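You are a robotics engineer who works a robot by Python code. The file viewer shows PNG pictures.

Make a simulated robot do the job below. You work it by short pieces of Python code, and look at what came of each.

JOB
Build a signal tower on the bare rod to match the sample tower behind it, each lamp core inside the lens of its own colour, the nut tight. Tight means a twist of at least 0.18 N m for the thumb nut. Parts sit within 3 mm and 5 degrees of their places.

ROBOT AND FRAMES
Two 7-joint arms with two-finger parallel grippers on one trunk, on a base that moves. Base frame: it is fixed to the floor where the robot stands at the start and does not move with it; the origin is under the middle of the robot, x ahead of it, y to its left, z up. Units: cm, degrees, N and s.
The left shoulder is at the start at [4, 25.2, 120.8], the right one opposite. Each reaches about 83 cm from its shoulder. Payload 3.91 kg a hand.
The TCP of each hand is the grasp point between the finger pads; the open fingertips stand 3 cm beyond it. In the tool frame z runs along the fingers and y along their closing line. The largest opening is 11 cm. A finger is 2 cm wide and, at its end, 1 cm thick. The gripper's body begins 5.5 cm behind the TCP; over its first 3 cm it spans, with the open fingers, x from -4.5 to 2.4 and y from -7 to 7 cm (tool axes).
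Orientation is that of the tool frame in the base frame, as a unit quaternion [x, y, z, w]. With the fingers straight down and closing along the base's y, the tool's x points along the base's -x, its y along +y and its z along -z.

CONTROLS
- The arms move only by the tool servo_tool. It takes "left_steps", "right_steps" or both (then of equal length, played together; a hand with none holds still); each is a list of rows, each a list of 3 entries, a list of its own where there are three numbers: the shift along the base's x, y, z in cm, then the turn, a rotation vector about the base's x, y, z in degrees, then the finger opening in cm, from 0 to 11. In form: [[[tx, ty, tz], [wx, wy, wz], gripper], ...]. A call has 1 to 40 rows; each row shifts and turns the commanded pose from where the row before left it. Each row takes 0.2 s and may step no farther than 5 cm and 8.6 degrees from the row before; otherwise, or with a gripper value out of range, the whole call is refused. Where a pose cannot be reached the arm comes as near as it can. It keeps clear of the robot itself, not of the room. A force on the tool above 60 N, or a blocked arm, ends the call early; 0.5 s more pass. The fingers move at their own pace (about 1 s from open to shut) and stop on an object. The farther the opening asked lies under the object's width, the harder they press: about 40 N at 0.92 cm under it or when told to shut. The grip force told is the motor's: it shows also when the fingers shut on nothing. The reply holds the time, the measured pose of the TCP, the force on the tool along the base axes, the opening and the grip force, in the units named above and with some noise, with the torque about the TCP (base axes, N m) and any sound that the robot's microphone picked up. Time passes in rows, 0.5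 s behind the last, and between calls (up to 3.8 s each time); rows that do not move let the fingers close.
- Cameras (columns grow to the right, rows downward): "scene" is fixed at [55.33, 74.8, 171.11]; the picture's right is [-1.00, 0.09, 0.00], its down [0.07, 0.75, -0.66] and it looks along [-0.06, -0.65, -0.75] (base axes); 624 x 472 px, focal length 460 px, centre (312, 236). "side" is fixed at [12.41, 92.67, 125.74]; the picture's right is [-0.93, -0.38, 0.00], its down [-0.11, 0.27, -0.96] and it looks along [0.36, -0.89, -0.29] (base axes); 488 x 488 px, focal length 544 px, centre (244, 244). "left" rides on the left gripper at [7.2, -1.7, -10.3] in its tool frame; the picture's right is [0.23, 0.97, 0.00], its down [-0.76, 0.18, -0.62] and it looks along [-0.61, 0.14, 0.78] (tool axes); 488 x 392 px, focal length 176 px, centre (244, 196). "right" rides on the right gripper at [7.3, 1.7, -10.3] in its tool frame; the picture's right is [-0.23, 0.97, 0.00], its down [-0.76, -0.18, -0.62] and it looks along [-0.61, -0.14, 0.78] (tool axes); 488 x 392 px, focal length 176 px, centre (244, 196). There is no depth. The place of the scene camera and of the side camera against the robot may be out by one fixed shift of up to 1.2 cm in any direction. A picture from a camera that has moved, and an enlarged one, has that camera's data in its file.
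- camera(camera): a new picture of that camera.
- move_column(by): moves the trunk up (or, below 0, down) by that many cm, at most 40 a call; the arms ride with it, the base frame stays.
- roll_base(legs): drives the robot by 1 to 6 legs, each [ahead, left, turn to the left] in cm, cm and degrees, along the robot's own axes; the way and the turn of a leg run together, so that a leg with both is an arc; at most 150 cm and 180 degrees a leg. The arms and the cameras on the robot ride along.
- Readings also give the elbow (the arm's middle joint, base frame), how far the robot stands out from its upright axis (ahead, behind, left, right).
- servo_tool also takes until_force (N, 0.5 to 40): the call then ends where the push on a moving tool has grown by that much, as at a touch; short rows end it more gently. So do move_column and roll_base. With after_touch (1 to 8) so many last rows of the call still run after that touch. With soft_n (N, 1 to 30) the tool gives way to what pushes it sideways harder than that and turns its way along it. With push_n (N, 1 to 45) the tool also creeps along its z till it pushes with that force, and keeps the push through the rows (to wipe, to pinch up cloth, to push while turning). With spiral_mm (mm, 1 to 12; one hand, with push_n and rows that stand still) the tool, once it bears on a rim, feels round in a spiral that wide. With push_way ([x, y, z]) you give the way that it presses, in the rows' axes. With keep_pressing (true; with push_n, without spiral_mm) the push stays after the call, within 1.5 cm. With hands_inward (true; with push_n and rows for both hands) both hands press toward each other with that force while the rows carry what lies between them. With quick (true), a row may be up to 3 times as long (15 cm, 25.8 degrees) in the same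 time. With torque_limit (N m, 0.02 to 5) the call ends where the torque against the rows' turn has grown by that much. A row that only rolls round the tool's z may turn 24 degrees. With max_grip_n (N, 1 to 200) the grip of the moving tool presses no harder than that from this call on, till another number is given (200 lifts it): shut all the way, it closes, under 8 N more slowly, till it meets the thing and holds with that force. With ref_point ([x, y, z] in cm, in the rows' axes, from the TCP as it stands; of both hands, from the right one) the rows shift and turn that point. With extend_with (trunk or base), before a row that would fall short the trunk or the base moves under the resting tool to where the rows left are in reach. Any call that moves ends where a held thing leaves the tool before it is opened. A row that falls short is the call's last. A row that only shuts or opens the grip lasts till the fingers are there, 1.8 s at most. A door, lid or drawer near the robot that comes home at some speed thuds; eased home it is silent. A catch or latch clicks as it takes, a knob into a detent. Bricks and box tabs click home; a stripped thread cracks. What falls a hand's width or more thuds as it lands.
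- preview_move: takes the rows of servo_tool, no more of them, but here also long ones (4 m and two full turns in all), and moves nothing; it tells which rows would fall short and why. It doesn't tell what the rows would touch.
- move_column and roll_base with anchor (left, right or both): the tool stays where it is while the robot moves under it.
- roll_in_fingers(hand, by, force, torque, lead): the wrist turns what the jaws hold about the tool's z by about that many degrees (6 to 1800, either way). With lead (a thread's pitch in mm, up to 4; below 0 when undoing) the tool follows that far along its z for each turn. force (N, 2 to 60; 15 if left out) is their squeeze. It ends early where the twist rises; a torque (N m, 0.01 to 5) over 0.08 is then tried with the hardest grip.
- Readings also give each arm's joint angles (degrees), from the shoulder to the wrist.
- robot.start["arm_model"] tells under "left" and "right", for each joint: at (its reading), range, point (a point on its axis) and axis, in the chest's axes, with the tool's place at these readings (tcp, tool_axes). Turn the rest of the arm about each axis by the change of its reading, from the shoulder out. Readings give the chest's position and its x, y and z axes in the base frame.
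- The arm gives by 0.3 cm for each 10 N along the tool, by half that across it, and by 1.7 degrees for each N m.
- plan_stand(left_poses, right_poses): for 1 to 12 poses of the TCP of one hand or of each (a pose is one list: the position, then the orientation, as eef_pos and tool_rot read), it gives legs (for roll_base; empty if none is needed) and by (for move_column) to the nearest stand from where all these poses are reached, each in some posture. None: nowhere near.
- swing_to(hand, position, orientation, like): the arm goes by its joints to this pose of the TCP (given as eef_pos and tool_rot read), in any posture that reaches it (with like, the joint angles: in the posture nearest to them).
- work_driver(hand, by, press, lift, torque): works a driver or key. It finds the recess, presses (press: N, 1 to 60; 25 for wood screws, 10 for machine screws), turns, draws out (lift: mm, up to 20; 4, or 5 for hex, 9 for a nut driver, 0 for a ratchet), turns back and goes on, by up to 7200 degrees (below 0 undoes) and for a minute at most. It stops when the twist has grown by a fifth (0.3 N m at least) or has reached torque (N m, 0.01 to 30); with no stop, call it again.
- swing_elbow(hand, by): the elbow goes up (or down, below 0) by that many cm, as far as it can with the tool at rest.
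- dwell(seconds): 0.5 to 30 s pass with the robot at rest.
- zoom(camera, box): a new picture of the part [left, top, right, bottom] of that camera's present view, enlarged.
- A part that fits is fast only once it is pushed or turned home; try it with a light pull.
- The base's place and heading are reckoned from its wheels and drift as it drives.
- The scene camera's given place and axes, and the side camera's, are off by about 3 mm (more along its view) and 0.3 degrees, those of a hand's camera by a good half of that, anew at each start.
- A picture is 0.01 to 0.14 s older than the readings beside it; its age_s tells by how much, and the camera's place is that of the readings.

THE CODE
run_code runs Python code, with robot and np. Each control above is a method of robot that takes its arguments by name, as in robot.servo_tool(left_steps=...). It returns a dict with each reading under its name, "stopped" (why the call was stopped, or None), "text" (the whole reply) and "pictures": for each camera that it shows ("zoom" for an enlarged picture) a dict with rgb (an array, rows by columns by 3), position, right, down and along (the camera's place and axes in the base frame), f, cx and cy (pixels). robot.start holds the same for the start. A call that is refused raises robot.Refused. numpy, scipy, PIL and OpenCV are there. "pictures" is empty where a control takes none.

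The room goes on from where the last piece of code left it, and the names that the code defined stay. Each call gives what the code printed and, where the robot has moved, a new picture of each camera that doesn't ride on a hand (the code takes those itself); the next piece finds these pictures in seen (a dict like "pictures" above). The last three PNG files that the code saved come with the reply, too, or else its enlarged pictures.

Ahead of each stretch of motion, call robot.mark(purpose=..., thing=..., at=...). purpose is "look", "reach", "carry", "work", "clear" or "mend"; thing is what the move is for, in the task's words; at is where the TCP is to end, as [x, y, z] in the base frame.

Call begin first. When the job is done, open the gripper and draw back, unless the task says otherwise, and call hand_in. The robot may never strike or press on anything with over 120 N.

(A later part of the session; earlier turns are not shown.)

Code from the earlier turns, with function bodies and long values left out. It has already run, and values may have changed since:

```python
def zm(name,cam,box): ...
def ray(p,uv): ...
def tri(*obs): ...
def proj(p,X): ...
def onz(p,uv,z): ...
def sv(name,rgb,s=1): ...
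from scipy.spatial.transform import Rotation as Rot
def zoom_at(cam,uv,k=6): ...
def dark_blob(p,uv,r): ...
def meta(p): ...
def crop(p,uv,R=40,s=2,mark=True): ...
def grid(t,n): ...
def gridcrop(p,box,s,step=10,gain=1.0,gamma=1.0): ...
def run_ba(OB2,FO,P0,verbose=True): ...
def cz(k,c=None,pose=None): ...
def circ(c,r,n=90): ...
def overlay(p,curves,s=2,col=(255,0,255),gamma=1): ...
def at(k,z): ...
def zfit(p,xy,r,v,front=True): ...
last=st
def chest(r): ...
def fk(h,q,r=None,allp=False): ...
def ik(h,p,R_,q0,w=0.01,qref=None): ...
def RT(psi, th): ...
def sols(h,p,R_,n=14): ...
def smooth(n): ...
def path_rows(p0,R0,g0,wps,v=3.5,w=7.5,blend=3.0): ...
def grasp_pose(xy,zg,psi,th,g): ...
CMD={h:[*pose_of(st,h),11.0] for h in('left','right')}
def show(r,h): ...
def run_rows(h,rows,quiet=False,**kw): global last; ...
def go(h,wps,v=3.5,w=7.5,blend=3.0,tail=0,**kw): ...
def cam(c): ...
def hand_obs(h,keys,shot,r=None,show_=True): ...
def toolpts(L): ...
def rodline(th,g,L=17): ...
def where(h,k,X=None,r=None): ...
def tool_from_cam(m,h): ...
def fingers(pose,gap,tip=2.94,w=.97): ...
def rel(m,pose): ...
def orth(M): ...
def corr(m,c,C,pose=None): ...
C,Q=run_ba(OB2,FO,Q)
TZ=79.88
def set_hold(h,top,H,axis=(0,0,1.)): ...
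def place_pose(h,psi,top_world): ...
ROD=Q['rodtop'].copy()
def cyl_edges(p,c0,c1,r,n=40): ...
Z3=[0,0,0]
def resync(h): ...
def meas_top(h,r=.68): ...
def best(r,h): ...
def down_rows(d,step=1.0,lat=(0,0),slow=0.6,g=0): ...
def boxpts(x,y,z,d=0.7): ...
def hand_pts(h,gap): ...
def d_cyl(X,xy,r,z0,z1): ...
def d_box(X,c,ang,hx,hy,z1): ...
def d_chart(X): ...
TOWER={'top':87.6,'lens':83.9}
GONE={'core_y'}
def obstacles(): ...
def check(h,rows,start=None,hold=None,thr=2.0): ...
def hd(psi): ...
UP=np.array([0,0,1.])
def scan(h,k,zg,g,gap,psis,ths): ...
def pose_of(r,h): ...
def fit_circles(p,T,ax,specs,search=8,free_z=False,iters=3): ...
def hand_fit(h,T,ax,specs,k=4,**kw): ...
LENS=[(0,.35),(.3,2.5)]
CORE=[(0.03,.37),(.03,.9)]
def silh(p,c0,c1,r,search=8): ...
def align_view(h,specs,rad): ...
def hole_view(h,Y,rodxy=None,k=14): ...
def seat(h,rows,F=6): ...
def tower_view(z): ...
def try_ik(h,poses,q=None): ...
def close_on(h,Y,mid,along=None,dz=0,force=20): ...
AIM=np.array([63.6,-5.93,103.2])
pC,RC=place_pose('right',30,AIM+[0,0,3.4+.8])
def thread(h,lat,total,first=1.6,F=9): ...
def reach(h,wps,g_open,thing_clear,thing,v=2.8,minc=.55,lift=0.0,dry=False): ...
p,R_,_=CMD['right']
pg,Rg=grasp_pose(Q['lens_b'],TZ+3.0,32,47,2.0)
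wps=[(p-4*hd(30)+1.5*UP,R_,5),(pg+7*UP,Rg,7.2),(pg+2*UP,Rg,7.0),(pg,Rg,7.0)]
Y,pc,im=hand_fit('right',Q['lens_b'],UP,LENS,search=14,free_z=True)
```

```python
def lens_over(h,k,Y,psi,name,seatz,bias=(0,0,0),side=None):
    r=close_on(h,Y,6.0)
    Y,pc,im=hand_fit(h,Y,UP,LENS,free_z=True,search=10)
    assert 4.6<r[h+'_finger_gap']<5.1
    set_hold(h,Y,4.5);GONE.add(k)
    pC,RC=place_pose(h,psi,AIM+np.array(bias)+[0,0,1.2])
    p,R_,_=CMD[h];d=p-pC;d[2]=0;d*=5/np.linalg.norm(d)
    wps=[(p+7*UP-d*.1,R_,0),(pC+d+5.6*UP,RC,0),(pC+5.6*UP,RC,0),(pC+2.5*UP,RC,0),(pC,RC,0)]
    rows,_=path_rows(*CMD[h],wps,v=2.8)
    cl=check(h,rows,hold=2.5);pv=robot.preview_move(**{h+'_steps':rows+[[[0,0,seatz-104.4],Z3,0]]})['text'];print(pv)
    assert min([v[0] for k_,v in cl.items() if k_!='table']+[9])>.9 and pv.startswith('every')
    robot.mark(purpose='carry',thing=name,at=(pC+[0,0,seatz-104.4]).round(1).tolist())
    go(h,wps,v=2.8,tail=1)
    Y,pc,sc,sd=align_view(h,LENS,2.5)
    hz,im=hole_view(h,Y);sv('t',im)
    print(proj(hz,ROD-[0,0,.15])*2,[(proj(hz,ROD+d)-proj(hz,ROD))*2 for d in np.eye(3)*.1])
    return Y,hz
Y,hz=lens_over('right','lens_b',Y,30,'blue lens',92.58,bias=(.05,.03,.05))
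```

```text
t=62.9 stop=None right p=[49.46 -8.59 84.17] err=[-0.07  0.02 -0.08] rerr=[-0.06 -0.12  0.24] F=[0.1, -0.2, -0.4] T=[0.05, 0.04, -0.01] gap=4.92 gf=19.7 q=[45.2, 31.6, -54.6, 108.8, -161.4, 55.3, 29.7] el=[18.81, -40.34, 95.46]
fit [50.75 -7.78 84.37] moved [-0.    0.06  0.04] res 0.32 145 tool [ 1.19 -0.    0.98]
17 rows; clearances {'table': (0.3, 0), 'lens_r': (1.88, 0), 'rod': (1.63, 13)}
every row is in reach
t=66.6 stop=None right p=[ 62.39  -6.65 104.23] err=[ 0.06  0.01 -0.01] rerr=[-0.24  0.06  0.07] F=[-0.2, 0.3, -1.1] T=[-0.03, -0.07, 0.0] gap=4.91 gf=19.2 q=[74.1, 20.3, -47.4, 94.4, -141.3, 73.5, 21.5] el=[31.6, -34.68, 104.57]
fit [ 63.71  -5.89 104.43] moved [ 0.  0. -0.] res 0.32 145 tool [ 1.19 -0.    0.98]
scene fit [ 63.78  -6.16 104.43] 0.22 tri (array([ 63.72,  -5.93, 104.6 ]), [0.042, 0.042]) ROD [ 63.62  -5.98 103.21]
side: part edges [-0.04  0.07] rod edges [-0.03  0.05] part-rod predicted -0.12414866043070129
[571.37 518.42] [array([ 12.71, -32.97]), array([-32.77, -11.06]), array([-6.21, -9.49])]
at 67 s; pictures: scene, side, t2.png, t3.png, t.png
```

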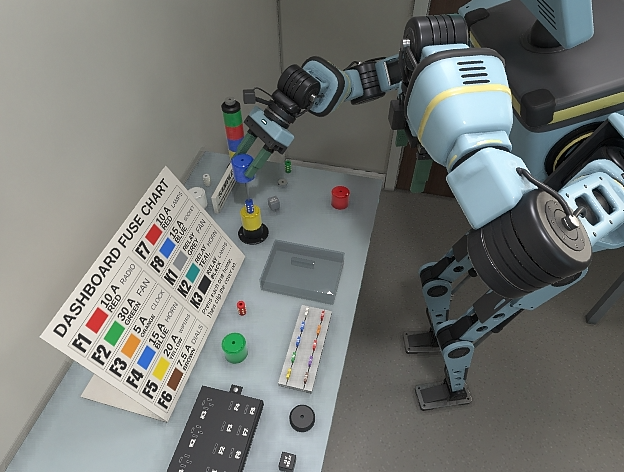

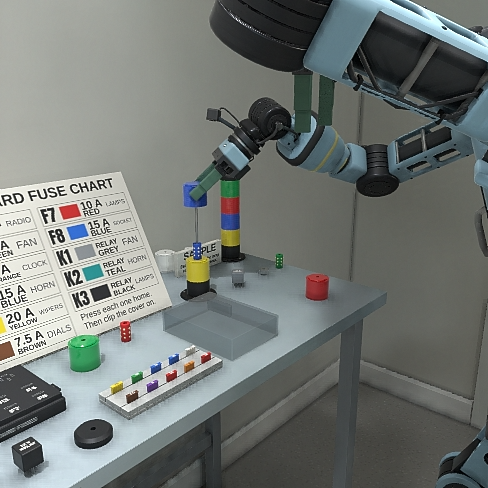

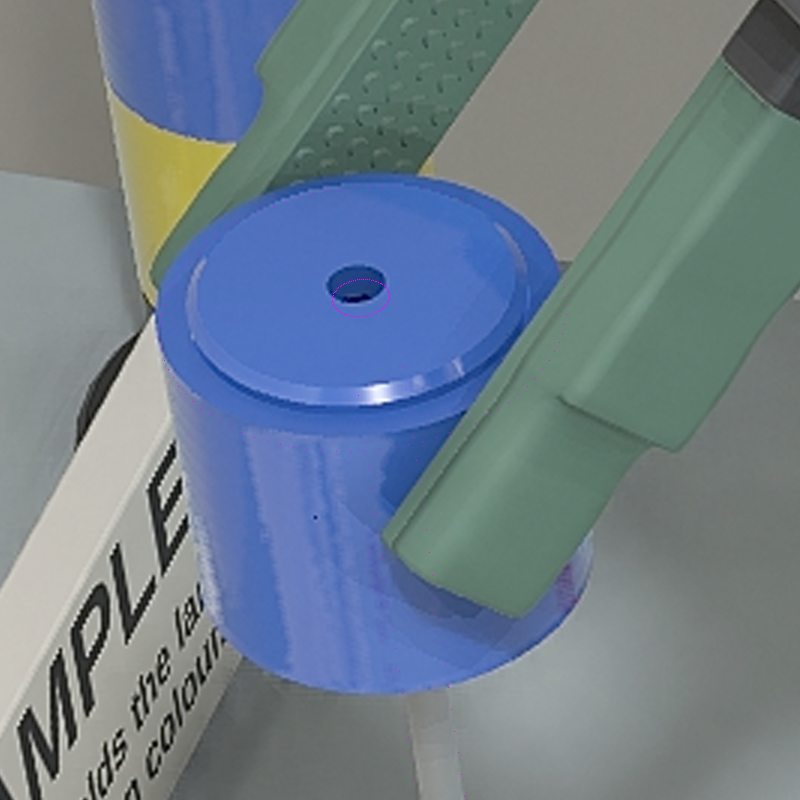

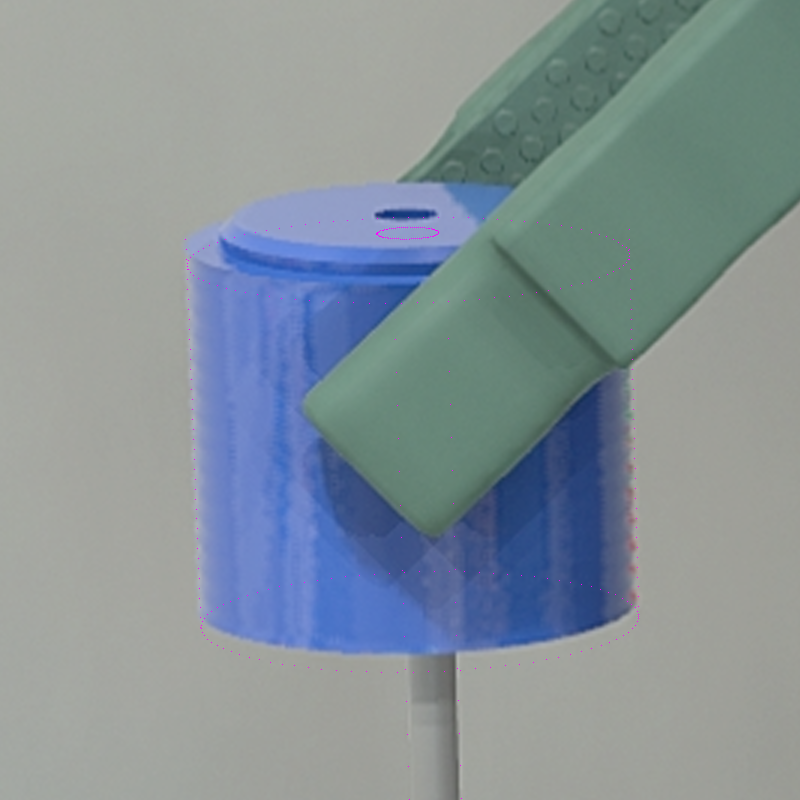

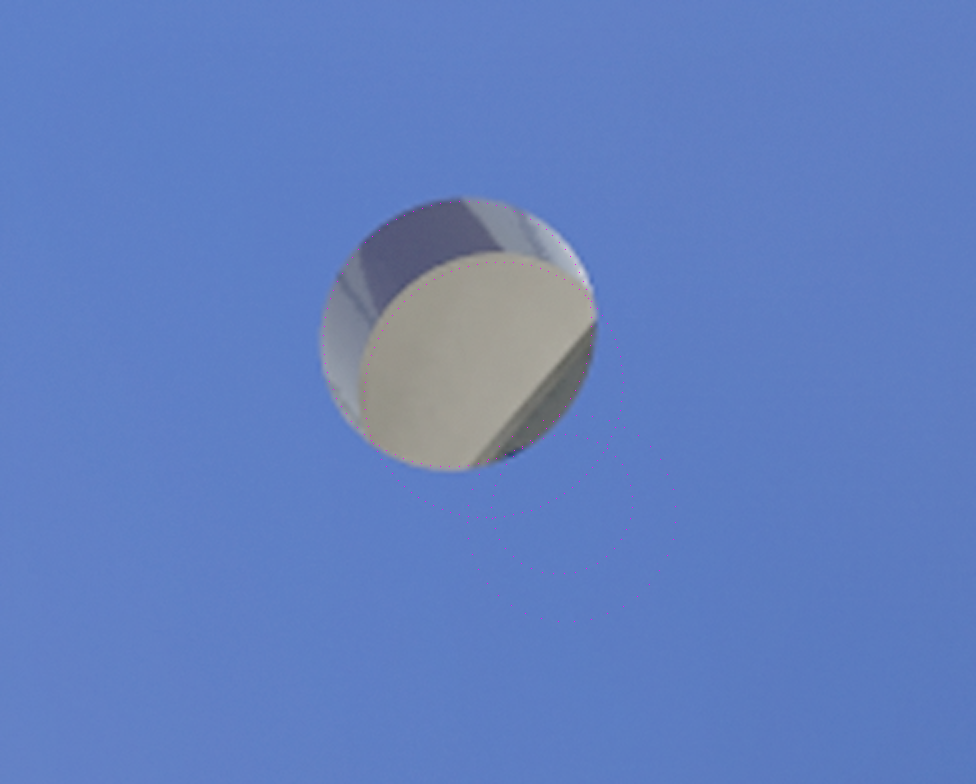

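```python
r=thread('right',(-.12,-.04),12.25,F=7)
tower_view(90);
```

```text
t=73.1 stop=stopped in row 20 (right hand): the force on the tool changed by as much as was asked; the commanded pose now lies on the row's line, as far along as the tool got right p=[62.18 -6.74 92.35] err=[-0.03 -0.04  0.35] rerr=[ 0.   -0.03  0.17] F=[0.6, -0.6, 0.7] T=[-0.02, 0.06, -0.02] gap=4.91 gf=19.1 q=[63.7, 20.5, -50.9, 88.7, -148.2, 59.3, 20.0] el=[28.22, -34.44, 99.8]
(array([63.51, -5.97, 92.55]), array([-0., -0.,  1.]))
at 73 s; pictures: scene, side, t2.png, t3.png
```

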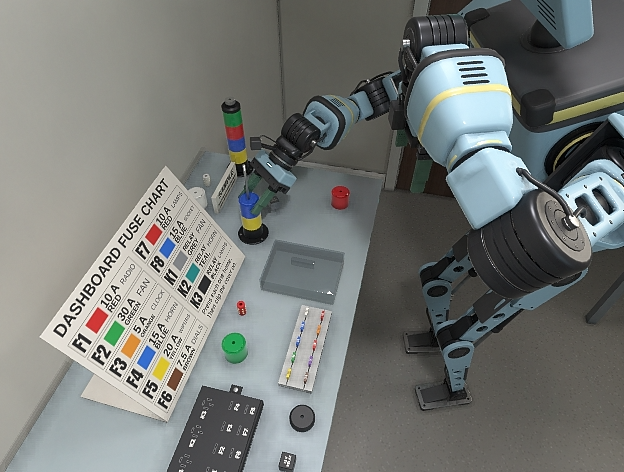

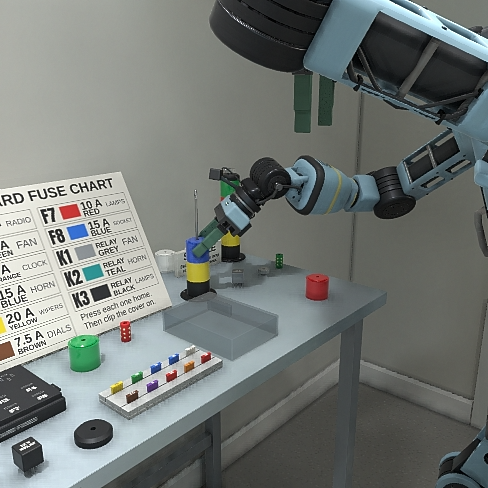

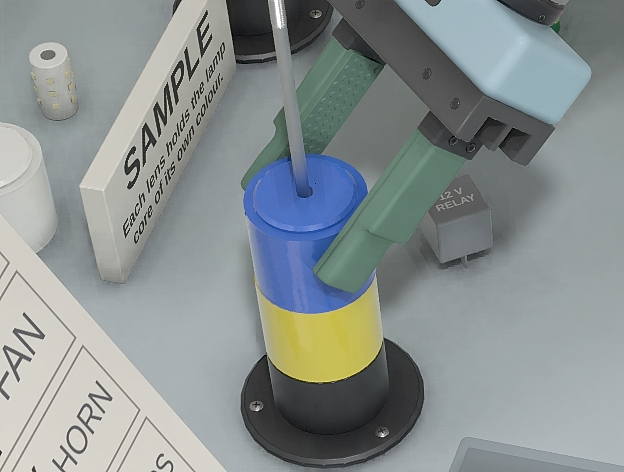

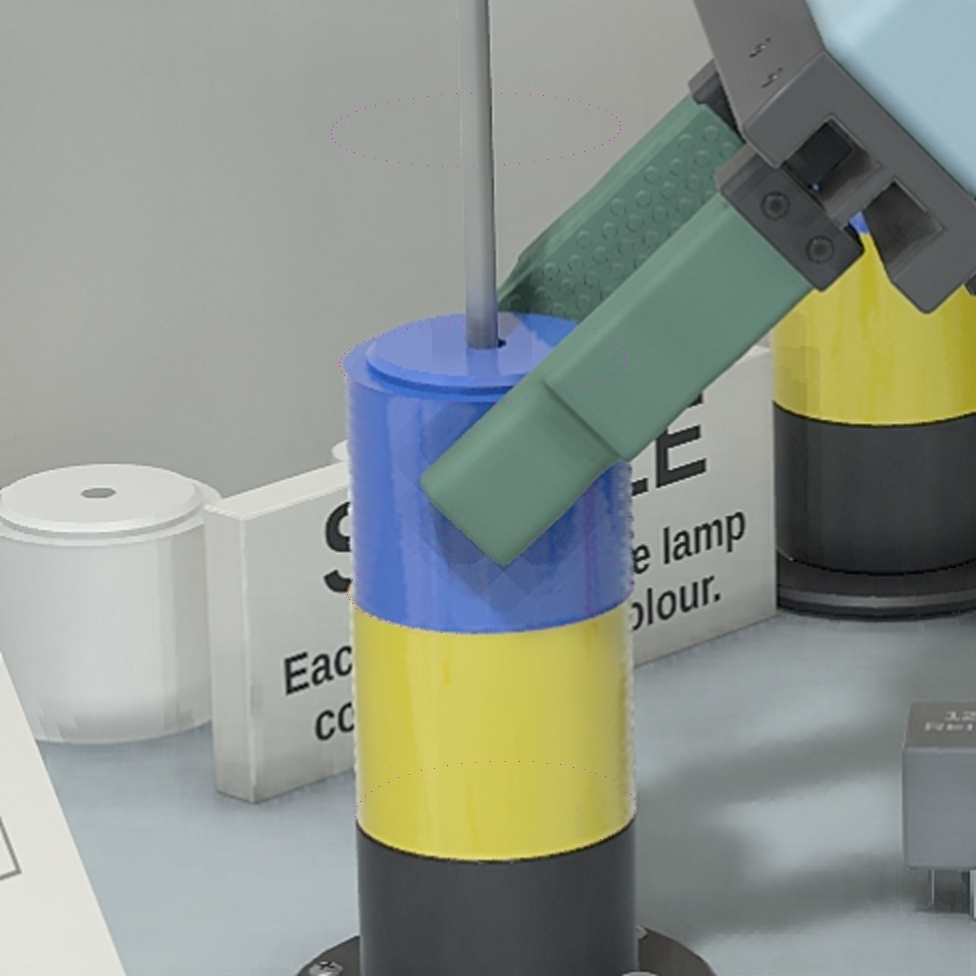

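```python
TOWER.update(top=92.5,lens=92.28)
CMD['left'][0]=pose_of(last,'left')[0]
pl,Rl,_=CMD['left']
for nm,p_,R__ in [('core_r',*grasp_pose(Q['core_r'],TZ+2.2,-22,40,1.8)),('rodtop',*grasp_pose(ROD,106.3,-35,40,1.8)),('rodlow',*grasp_pose(ROD,94.8,-35,40,1.8)),('lens_g',*grasp_pose(Q['lens_g'],TZ+2.8,-22,40,1.8)),('cap',*grasp_pose(Q['cap'],TZ+.8,-22,25,2.3))]:
    print(nm);sols('left',p_,R__,10)
pgl,Rgl=grasp_pose(Q['core_r'],TZ+2.2,-22,40,1.8);prel=pgl+[-1.5,.6,7]
for mid in(-100,80):
    rows,poses=path_rows(pl,Rl,11,[(pl*.5+prel*.5,RT(mid,15),8),(prel,Rgl,4.5)],w=8.2)
    q=np.array(last['left_joint angles']);E=[]
    for pp,RR in poses: q,e=ik('left',pp,RR,q);E.append(e)
    print(mid,len(rows),q.round(0),max(E),robot.preview_move(left_steps=rows)['text'])
```

```text
core_r
   [ 50.   8. -16.  74.  21. -63. 170.] [24. 29. 94.]
   [  52.   14.  -25.   74. -153.   60.   -3.] [24. 32. 95.]
   [ 53. -21.  28.  74.  -5. -68. 136.] [24. 15. 96.]
   [ 53. -21.  28.  74.  -5. -68. 136.] [24. 15. 96.]
   [  71.   31.  -68.   74. -136.   45.   24.] [ 29.  40. 104.]
   [  78.   32.  -81.   74. -133.   40.   31.] [ 30.  41. 106.]
   [  82.   33.  -88.   74. -131.   37.   35.] [ 31.  41. 108.]
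   [ 112.   19. -145.   74.   37.  -12.  -87.] [ 36.  35. 120.]
   [ 112.   19. -145.   74.   37.  -12.  -87.] [ 36.  35. 120.]
rodtop
   [ 114.   10.  -97.   76. -107.   52.   39.] [ 37.  28. 124.]
rodlow
   [ 59. -21. -15.  73.   2. -78. 168.] [26. 13. 99.]
   [ 59. -21. -15.  73.   2. -78. 168.] [26. 13. 99.]
   [  72.    1.  -50.   73. -149.   70.   16.] [ 32.  23. 103.]
   [  79.    5.  -61.   73. -141.   65.   23.] [ 34.  26. 106.]
   [  87.    9.  -76.   73. -132.   59.   31.] [ 35.  27. 110.]
   [  89.    9.  -78.   73. -131.   58.   32.] [ 36.  27. 110.]
   [  98.   10.  -93.   73. -123.   50.   40.] [ 37.  28. 115.]
   [ 122.   -1. -133.   73. -100.   23.   57.] [ 37.  23. 127.]
lens_g
   [ 52.  16. -10.  69.  32. -63. 160.] [24. 34. 96.]
   [  63.   34.  -47.   69. -128.   48.   -1.] [ 26.  42. 102.]
   [  70.   38.  -62.   69. -122.   42.    6.] [ 27.  44. 105.]
   [  75.   39.  -71.   69. -119.   38.    9.] [ 27.  44. 106.]
   [  75.   40.  -73.   69. -118.   37.   10.] [ 28.  44. 107.]
   [  77.   40.  -76.   69.   63.  -36. -169.] [ 28.  44. 107.]
   [  79.   40.  -79.   69. -116.   35.   12.] [ 28.  45. 108.]
   [  83.   41.  -88.   69. -113.   31.   15.] [ 29.  45. 110.]
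   [  86.   41.  -93.   69. -111.   29.   17.] [ 29.  45. 111.]
cap
   [ 40.  14.  21.  85.  22. -92. 138.] [19. 34. 92.]
   [  39.   45.  -16.   85. -126.   71.  -15.] [15. 48. 99.]
   [  39.   46.  -17.   85. -126.   70.  -15.] [ 15.  48. 100.]
   [ 81. -16.  88.  85. 141.  83. -95.] [ 33.  19. 106.]
   [  51.   58.  -44.   85. -113.   57.   -6.] [ 16.  52. 106.]
   [ 81. -16.  89.  85. -39. -83.  84.] [ 33.  19. 106.]
   [  70.   64.  -73.   85. -104.   46.   -2.] [ 18.  54. 111.]
   [  72.   64.  -76.   85. -103.   45.   -1.] [ 18.  54. 111.]
   [  75.   64.  -81.   85. -102.   43.   -1.] [ 19.  54. 112.]
-100 23 [ 50.   6. -11.  86.  19. -77. 170.] 0.001680610174709182 every row is in reach
80 29 [ 104.   37. -111.   86.   55.  -34. -130.] 8.680460271293065e-05 every row is in reach
at 73 s; pictures: scene, side
```

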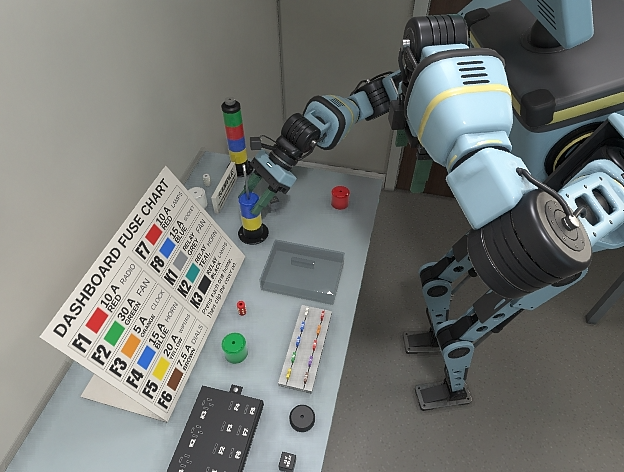

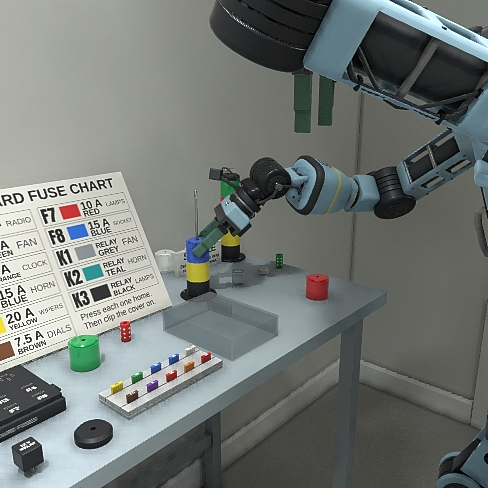

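```python
pgl,Rgl=grasp_pose(Q['core_r'],TZ+2.3,-18,40,1.8);prel=pgl+[-1.2,.4,6]
wl=[(pl*.55+prel*.45+[0,2,2],RT(85,12),8),(prel,Rgl,4.5)]
rowsL,posesL=path_rows(pl,Rl,11,wl,w=8.3)
check('left',rowsL)
# coarse preview of the whole later sequence of the left hand
seq=[wl[0][:2],(prel,Rgl),(pgl,Rgl),grasp_pose(ROD,106.3,-25,40,1.8),grasp_pose(ROD,94.8,-25,40,1.8),grasp_pose(Q['lens_g'],TZ+2.8,-10,40,1.8),grasp_pose(ROD,108,-25,40,1.8),grasp_pose(ROD,99.3,-25,40,1.8),grasp_pose(Q['cap'],TZ+.6,10,22,2.6),grasp_pose(ROD,105,-25,22,2.6),grasp_pose(ROD,101.3,-25,22,2.6)]
def long_rows(p,R_,seq):
    out=[]
    for a,b in seq: out.append([(a-p).tolist(),Rot.from_matrix(b@R_.T).as_rotvec(degrees=True).tolist(),5]);p,R_=a,b
    return out
print(robot.preview_move(left_steps=long_rows(pl,Rl,seq))['text'])
q=try_ik('left',posesL)[0];pp,RR=prel,Rgl
for a,b in seq[2:]:
    _,ps=path_rows(pp,RR,5,[(a,b,5)],v=5,blend=1);res=try_ik('left',ps,q);q=res[0];print(a,res);pp,RR=a,b
p,R_,_=CMD['right']
pgr,Rgr=grasp_pose(Q['lens_r'],TZ+2.9,45,42,2.0)
wr=[(p-4*hd(30)+3*UP,R_,7),(pgr+7*UP+[1,0,0],Rgr,7.2),(pgr+2*UP,Rgr,7.0),(pgr,Rgr,7.0)]
rowsR,posesR=path_rows(p,R_,6.8,wr,v=2.6);check('right',rowsR,start=(p,R_,6.8));print(try_ik('right',posesR),robot.preview_move(right_steps=rowsR)['text'])
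```

```text
28 rows; clearances {}
left hand would fall short: row 5 (row 5: the arm would meet the other arm; short by 4.1 cm and 0.0 degrees; another posture of the arm reaches the last pose; with extend_with the robot looks for a place from which the rows are in reach)
[65.12 18.17 83.56] (array([  94.,   31., -109.,   75.,   47.,  -31., -124.]), np.float64(0.0), array([ 33.,  40., 113.]))
[ 62.57  -5.49 107.68] (array([ 115.,    8.,  -98.,   77.,   67.,  -57., -127.]), np.float64(0.0), array([ 37.,  27., 125.]))
[62.57 -5.49 96.18] (array([ 105.,    6., -104.,   74.,   56.,  -50., -121.]), np.float64(0.0), array([ 37.,  26., 118.]))
[66.31 27.94 84.06] (array([  96.,   38., -111.,   73.,   52.,  -28., -125.]), np.float64(0.0), array([ 31.,  44., 114.]))
[ 62.57  -5.49 109.38] (array([ 118.,    8.,  -99.,   76.,   70.,  -57., -127.]), np.float64(0.0), array([ 37.,  27., 126.]))
[ 62.57  -5.49 100.68] (array([ 110.,    7., -104.,   76.,   62.,  -51., -122.]), np.float64(0.0), array([ 37.,  26., 121.]))
[53.4  42.75 82.89] (array([ 102.,   59., -117.,   89.,   65.,  -43., -124.]), np.float64(0.0), array([ 23.,  53., 117.]))
[ 62.74  -5.57 107.41] (array([ 117.,   -1.,  -98.,   56.,   90.,  -70., -146.]), np.float64(0.0), array([ 37.,  21., 125.]))
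[ 62.74  -5.57 103.71] (array([ 114.,   -1., -100.,   57.,   88.,  -66., -145.]), np.float64(0.0), array([ 37.,  22., 124.]))
16 rows; clearances {'tlens': (0.83, 0), 'lens_r': (0.84, 13), 'table': (1.49, 15)}
(array([  35.,   53.,  -52.,  127., -148.,   50.,   18.]), np.float64(0.0), array([ 12., -50., 100.])) every row is in reach
at 73 s; pictures: scene, side
```

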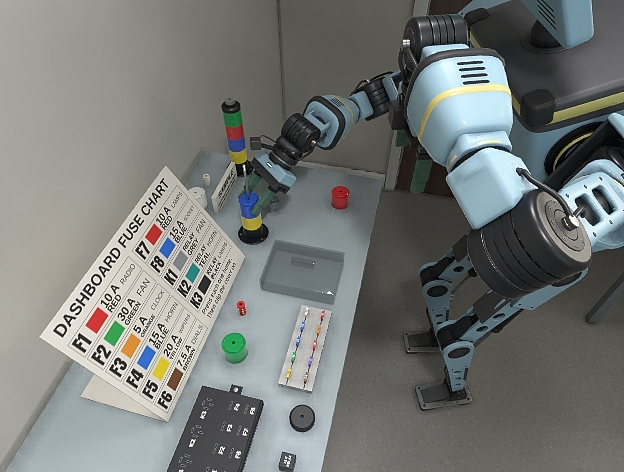

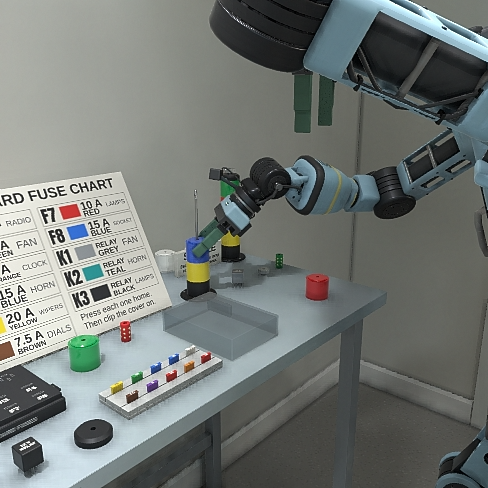

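```python
r=reach('right',wr,6.8,'blue lens','red lens',v=3.0)
Yr,pc,im=hand_fit('right',Q['lens_r'],UP,LENS,search=14,free_z=True)
robot.mark(purpose='reach',thing='red lamp core',at=pgl.round(1).tolist())
r=go('left',wl,w=8.3)
print(pose_of(last,'left')[0]-CMD['left'][0],fk('left',last['left_joint angles'])[0]-np.array(last['left_eef_pos']))
sv('h',cam('left')['rgb'],2)
Y,pc,im=hand_fit('left',Q['core_r'],UP,CORE,search=12,k=6);sv('t',im)
Yg,pc2,im=hand_fit('left',Q['lens_g'],UP,LENS,search=12,k=4);sv('t2',im)
```

```text
15 rows; clearances {'tlens': (0.83, 0), 'lens_r': (0.81, 12), 'table': (1.49, 14)}
every row is in reach (array([  35.,   53.,  -52.,  127., -148.,   50.,   18.]), np.float64(0.0), array([ 12., -50., 100.]))
t=73.7 stop=None right p=[62.23 -6.77 92.33] err=[ 0.02 -0.06 -0.03] rerr=[ 0.   -0.03  0.17] F=[0.9, -0.3, 0.6] T=[0.0, -0.02, 0.01] gap=6.8 gf=0.1 q=[63.7, 20.5, -50.9, 88.6, -148.2, 59.2, 19.9] el=[28.22, -34.44, 99.8]
t=77.1 stop=None right p=[ 38.63 -16.35  84.33] err=[-0.04 -0.25  0.06] rerr=[ 0.22 -0.15 -0.1 ] F=[-1.1, 0.5, -0.3] T=[0.02, 0.01, 0.0] gap=7.09 gf=0.1 q=[33.4, 53.0, -50.3, 126.8, -147.5, 49.6, 17.5] el=[11.59, -50.51, 100.45]
fit [ 39.62 -15.08  84.37] moved [ 0.01  0.07 -0.01] res 0.29 145 tool [ 1.21 -0.2   1.04]
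t=82.9 stop=None left p=[63.88 18.49 89.68] err=[-0.03 -0.08  0.12] rerr=[ 0.19 -0.06 -0.05] F=[-0.1, -0.1, 0.4] T=[-0.01, 0.02, -0.01] gap=4.5 gf=0.1 q=[105.8, 34.5, -115.6, 85.7, 50.5, -34.5, -119.1] el=[32.9, 42.05, 118.23]
[-0.03 -0.08  0.12] [ 0.02 -0.17  0.  ]
fit [66.17 17.78 83.27] moved [-0.05 -0.03  0.  ] res 0.32 145 tool [-2.29 -0.01  6.45]
fit [67.46 27.75 84.38] moved [0.02 0.01 0.  ] res 0.15 145 tool [-3.02 -9.9   4.43]
at 83 s; pictures: scene, side, h.png, t.png, t2.png
```

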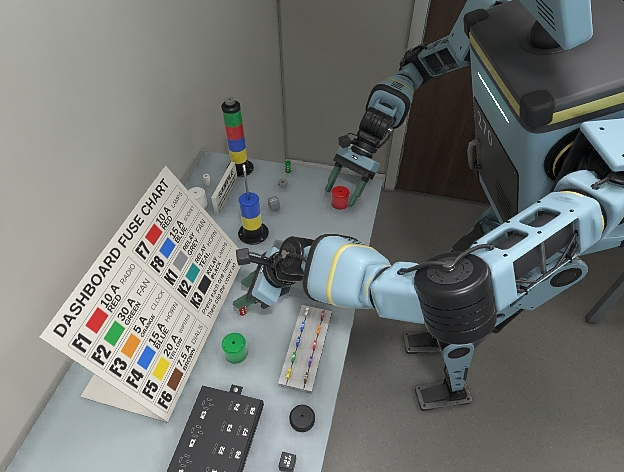

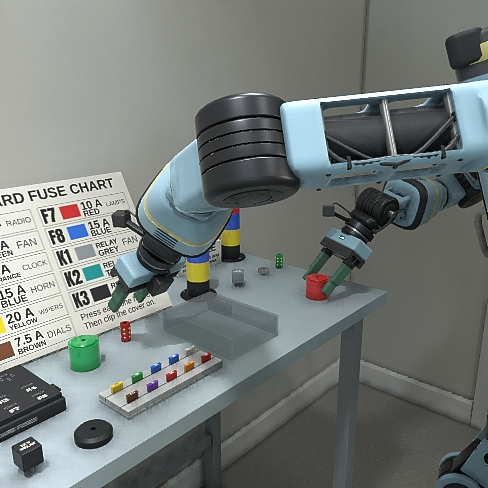

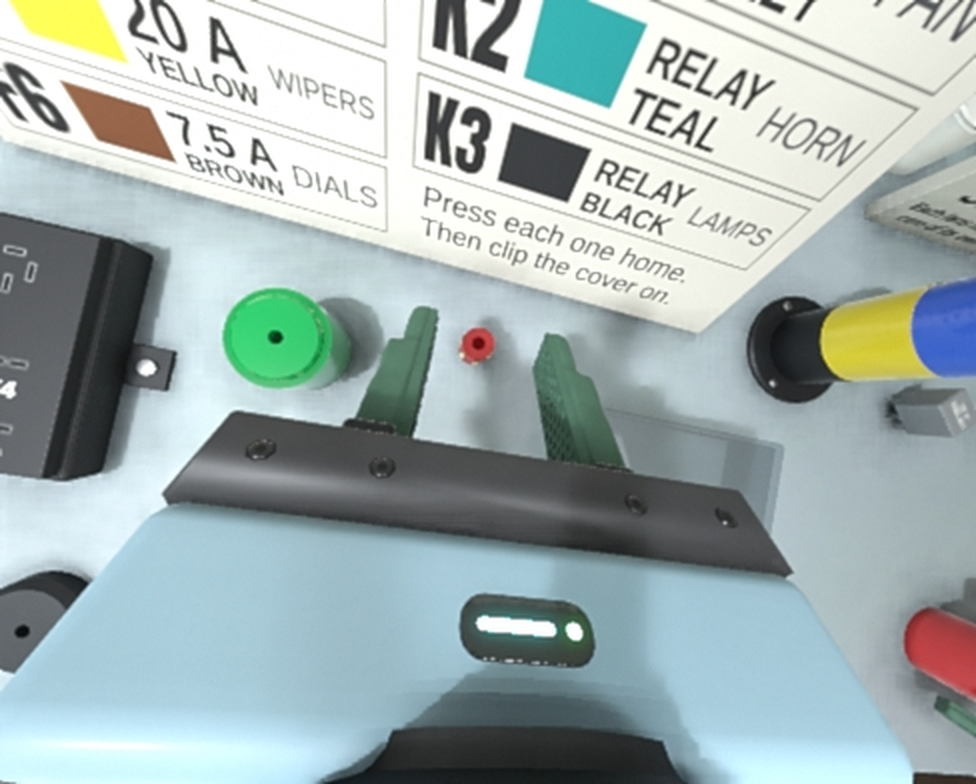

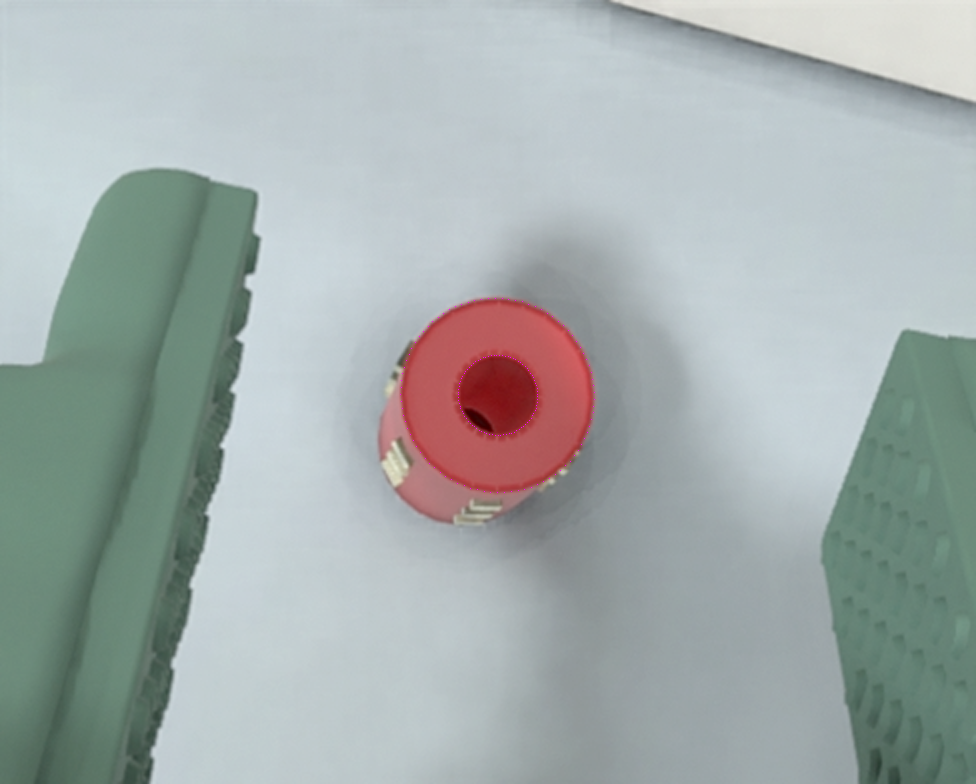

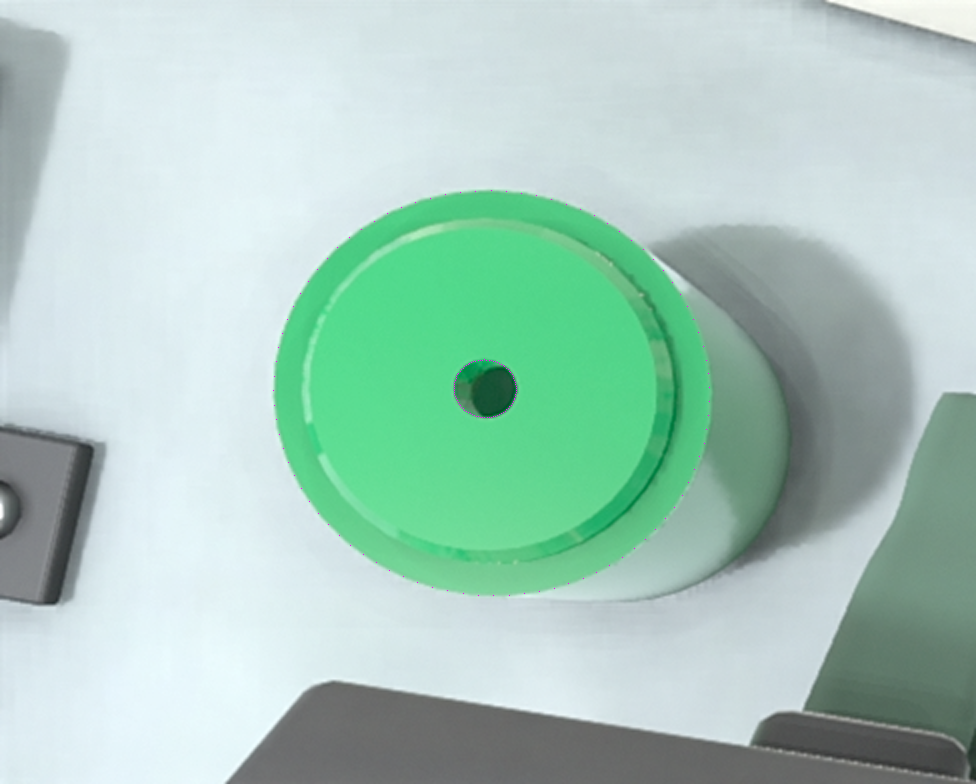

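```python
pgl,Rgl=grasp_pose(Y+[.03,.08,0],TZ+2.25,-18,40,1.8)
rows,_=path_rows(*CMD['left'],[(pgl,Rgl,4.0)],v=2.0);check('left',rows)
r=go('left',[(pgl,Rgl,4.0)],v=2.0)
Y,pc,im=hand_fit('left',Y,UP,CORE,search=12)
r=close_on('left',Y,3.0)
Y,pc,im=hand_fit('left',Y,UP,CORE,search=12)
sv('t',overlay(pc,[circ(Y,.9),circ(Y-[0,0,3.4],.9)],gamma=1))
set_hold('left',Y,3.4);GONE.add('core_r')
pC,RC=place_pose('left',-25,AIM+[0,0,3.4+.8])
p,R_,_=CMD['left']
wps=[(p+[-1,-.3,8],R_,0),(pC+[-.5,4.5,1.5],RC,0),(pC,RC,0)]
rows,_=path_rows(*CMD['left'],wps,v=3.2)
cl=check('left',rows,hold=.9,thr=4);print(robot.preview_move(left_steps=rows+[[[0,0,-11.5],Z3,0]])['text'])
```

```text
7 rows; clearances {'core_r': (1.06, 6), 'table': (0.69, 6)}
t=84.7 stop=None left p=[65.04 18.21 83.66] err=[-0.06 -0.01  0.15] rerr=[ 0.16 -0.05  0.06] F=[-0.8, 0.4, -0.2] T=[-0.01, 0.02, 0.03] gap=4.1 gf=0.1 q=[98.4, 29.7, -115.4, 75.3, 47.1, -29.1, -118.4] el=[33.61, 39.48, 114.44]
fit [66.12 17.78 83.27] moved [-0.05  0.    0.  ] res 0.38 145 tool [0.64 0.07 1.04]
t=86.3 stop=None left p=[65.05 18.21 83.67] err=[-0.04 -0.    0.16] rerr=[ 0.1  -0.15  0.17] F=[-0.1, 0.1, 0.2] T=[0.0, 0.0, -0.01] gap=1.7 gf=19.5 q=[98.4, 29.7, -115.4, 75.3, 47.0, -29.1, -118.3] el=[33.79, 39.38, 114.12]
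fit [66.2  17.82 83.27] moved [0.08 0.03 0.  ] res 0.44 145 tool [0.67 0.03 1.09]
16 rows; clearances {'table': (0.07, 0), 'chart': (3.51, 0), 'cover': (2.85, 0), 'rod': (0.93, 15)}
every row is in reach
at 86 s; pictures: scene, side, t.png
```

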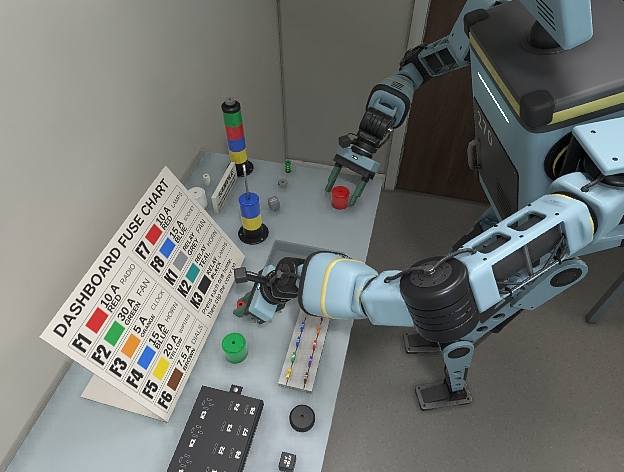

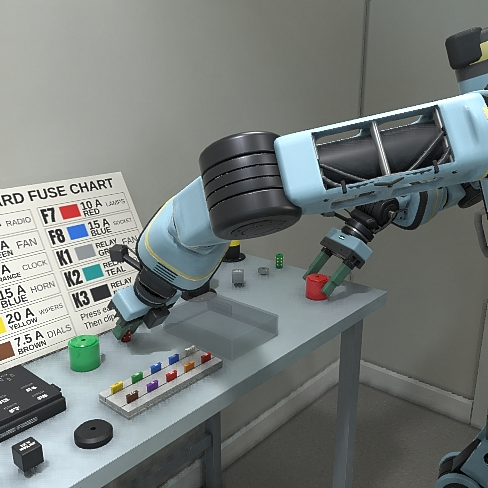

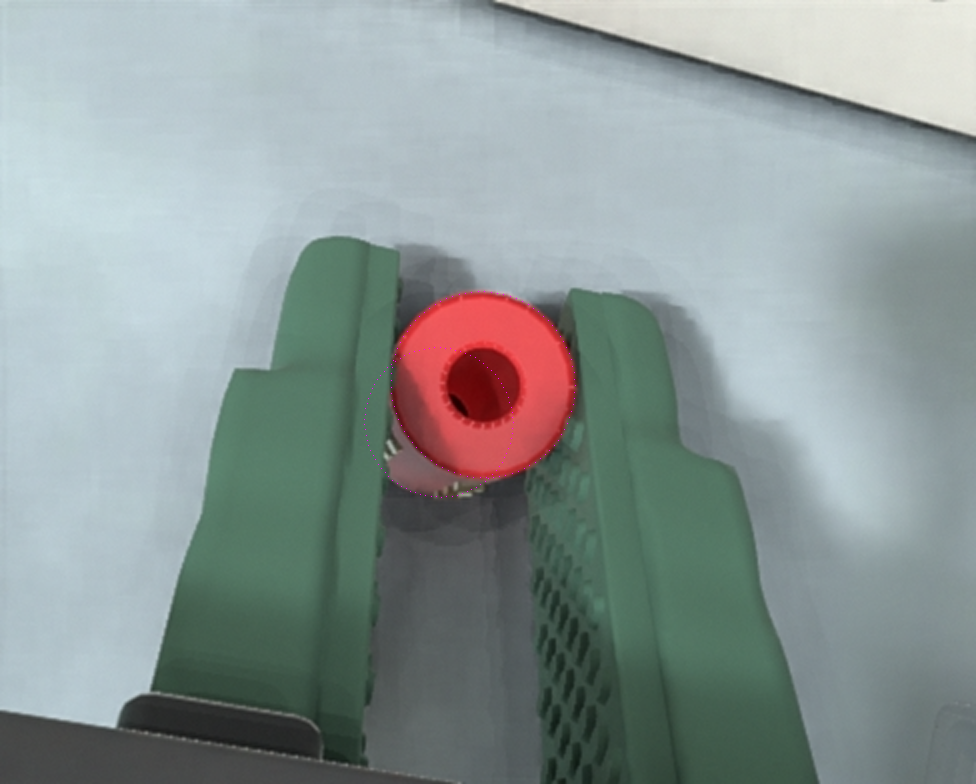

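```python
robot.mark(purpose='carry',thing='red lamp core',at=(pC-[0,0,11.4]).round(1).tolist())
r=go('left',wps,v=3.2,tail=1)
Y,pc,sc,sd=align_view('left',CORE,.9)
```

```text
t=90.3 stop=None left p=[ 62.49  -5.37 107.87] err=[-0.02  0.02  0.07] rerr=[ 0.17 -0.14  0.16] F=[-0.2, 0.0, 0.0] T=[-0.01, -0.01, 0.01] gap=1.7 gf=18.8 q=[121.2, 7.2, -106.0, 77.5, 72.3, -52.4, -123.4] el=[36.84, 26.46, 127.17]
fit [ 63.58  -5.9  107.47] moved [0. 0. 0.] res 0.38 145 tool [0.67 0.03 1.09]
scene fit [ 63.66  -6.08 107.47] 0.31 tri (array([ 63.61,  -5.88, 107.62]), [0.038, 0.038]) ROD [ 63.62  -5.98 103.21]
side: part edges [-0.08  0.05] rod edges [-0.03  0.04] part-rod predicted -0.0014842931092624654
at 90 s; pictures: scene, side, t.png, t2.png, t3.png
```

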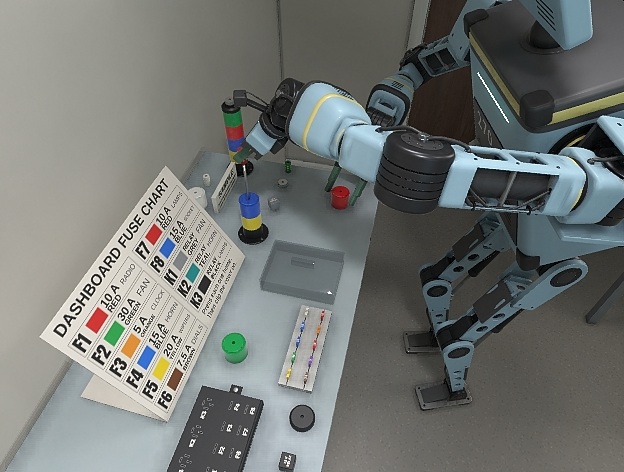

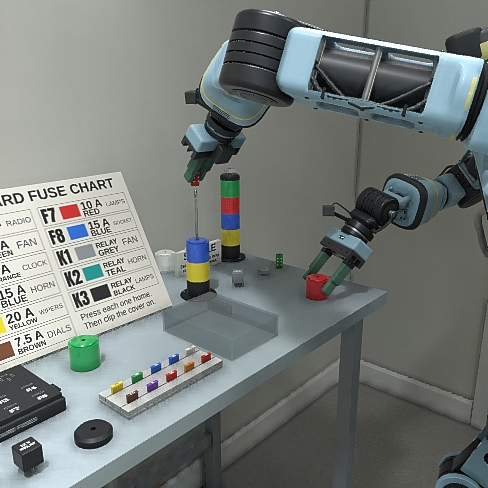

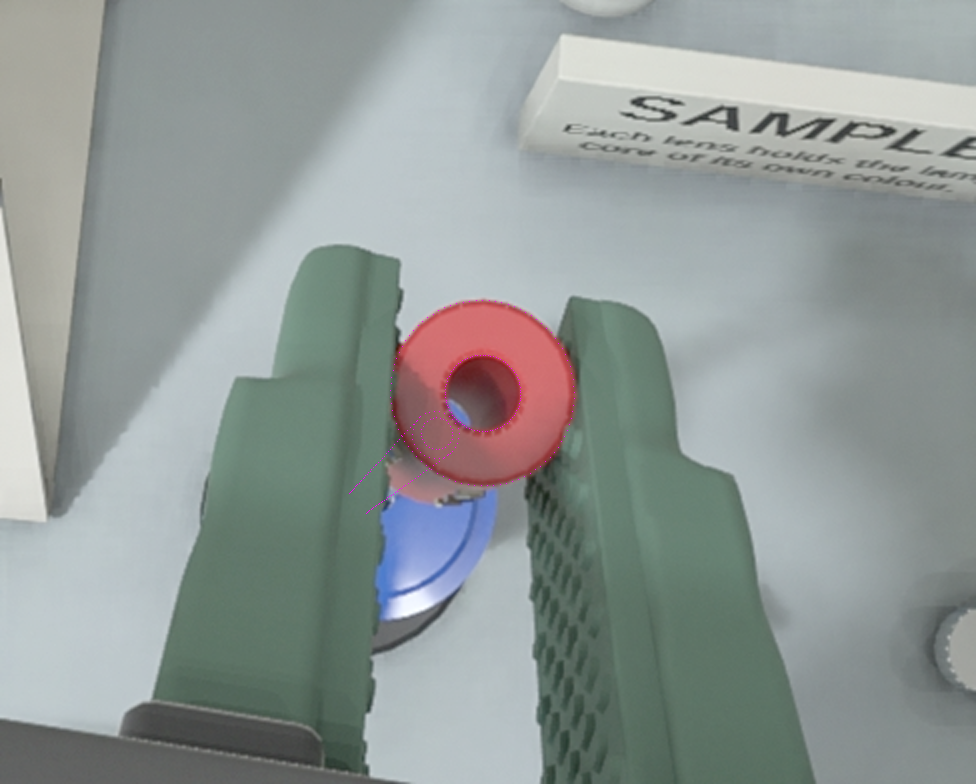

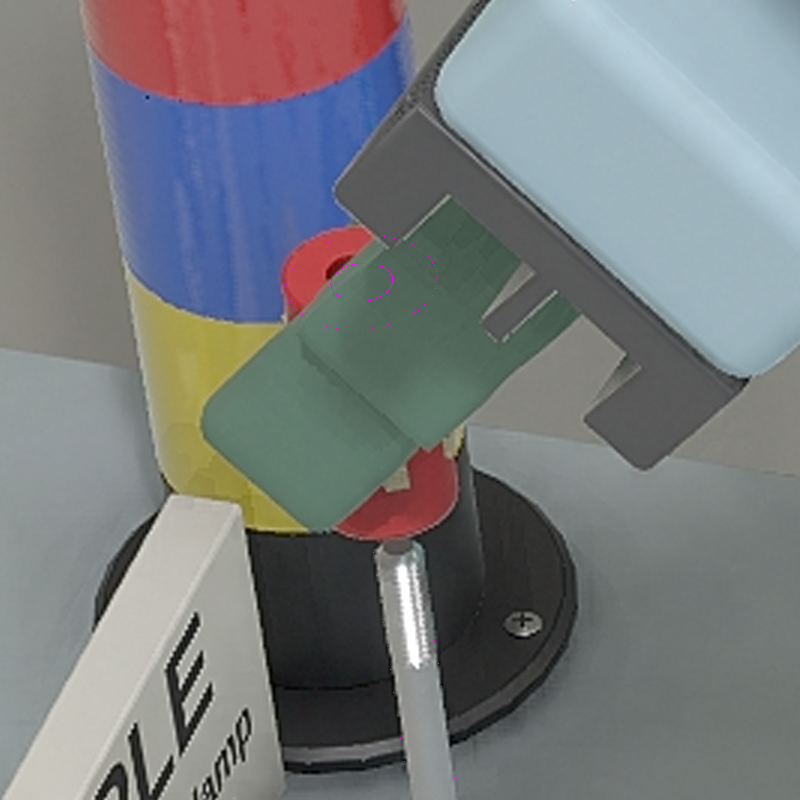

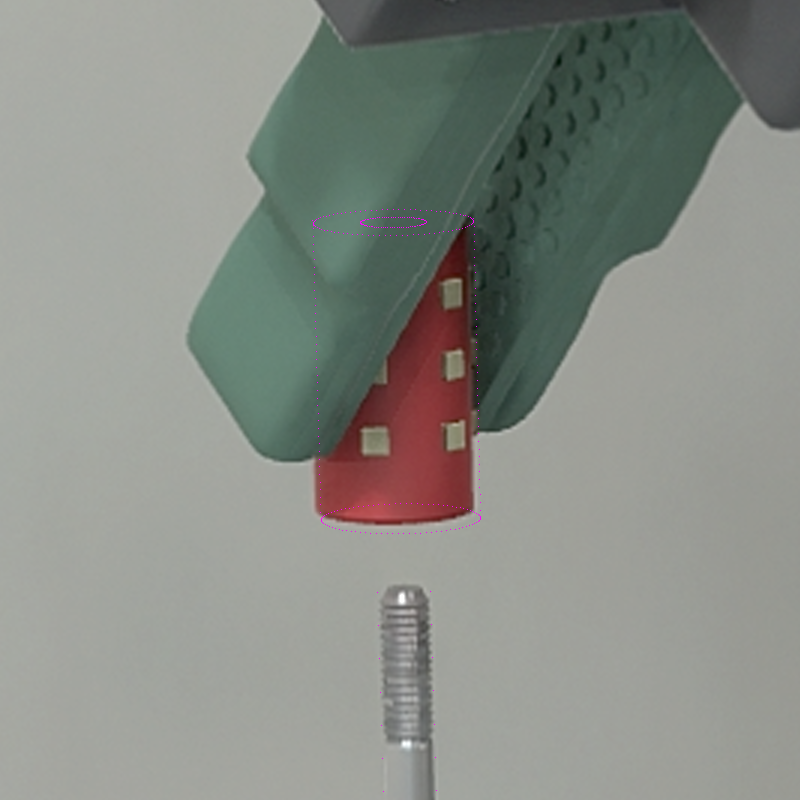

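```python
r=thread('left',(-.05,-.08),11.5)
tower_view(93);
```

```text
t=96.1 stop=None left p=[62.43 -5.39 96.34] err=[-0.03  0.08  0.04] rerr=[ 0.17 -0.14  0.16] F=[0.4, 0.2, 1.9] T=[0.0, -0.01, 0.03] gap=1.7 gf=19.1 q=[110.6, 5.1, -111.6, 74.6, 59.6, -45.4, -115.6] el=[37.5, 25.57, 121.25]
(array([63.52, -5.92, 95.94]), array([-0., -0.,  1.]))
at 96 s; pictures: scene, side, t2.png, t3.png
```

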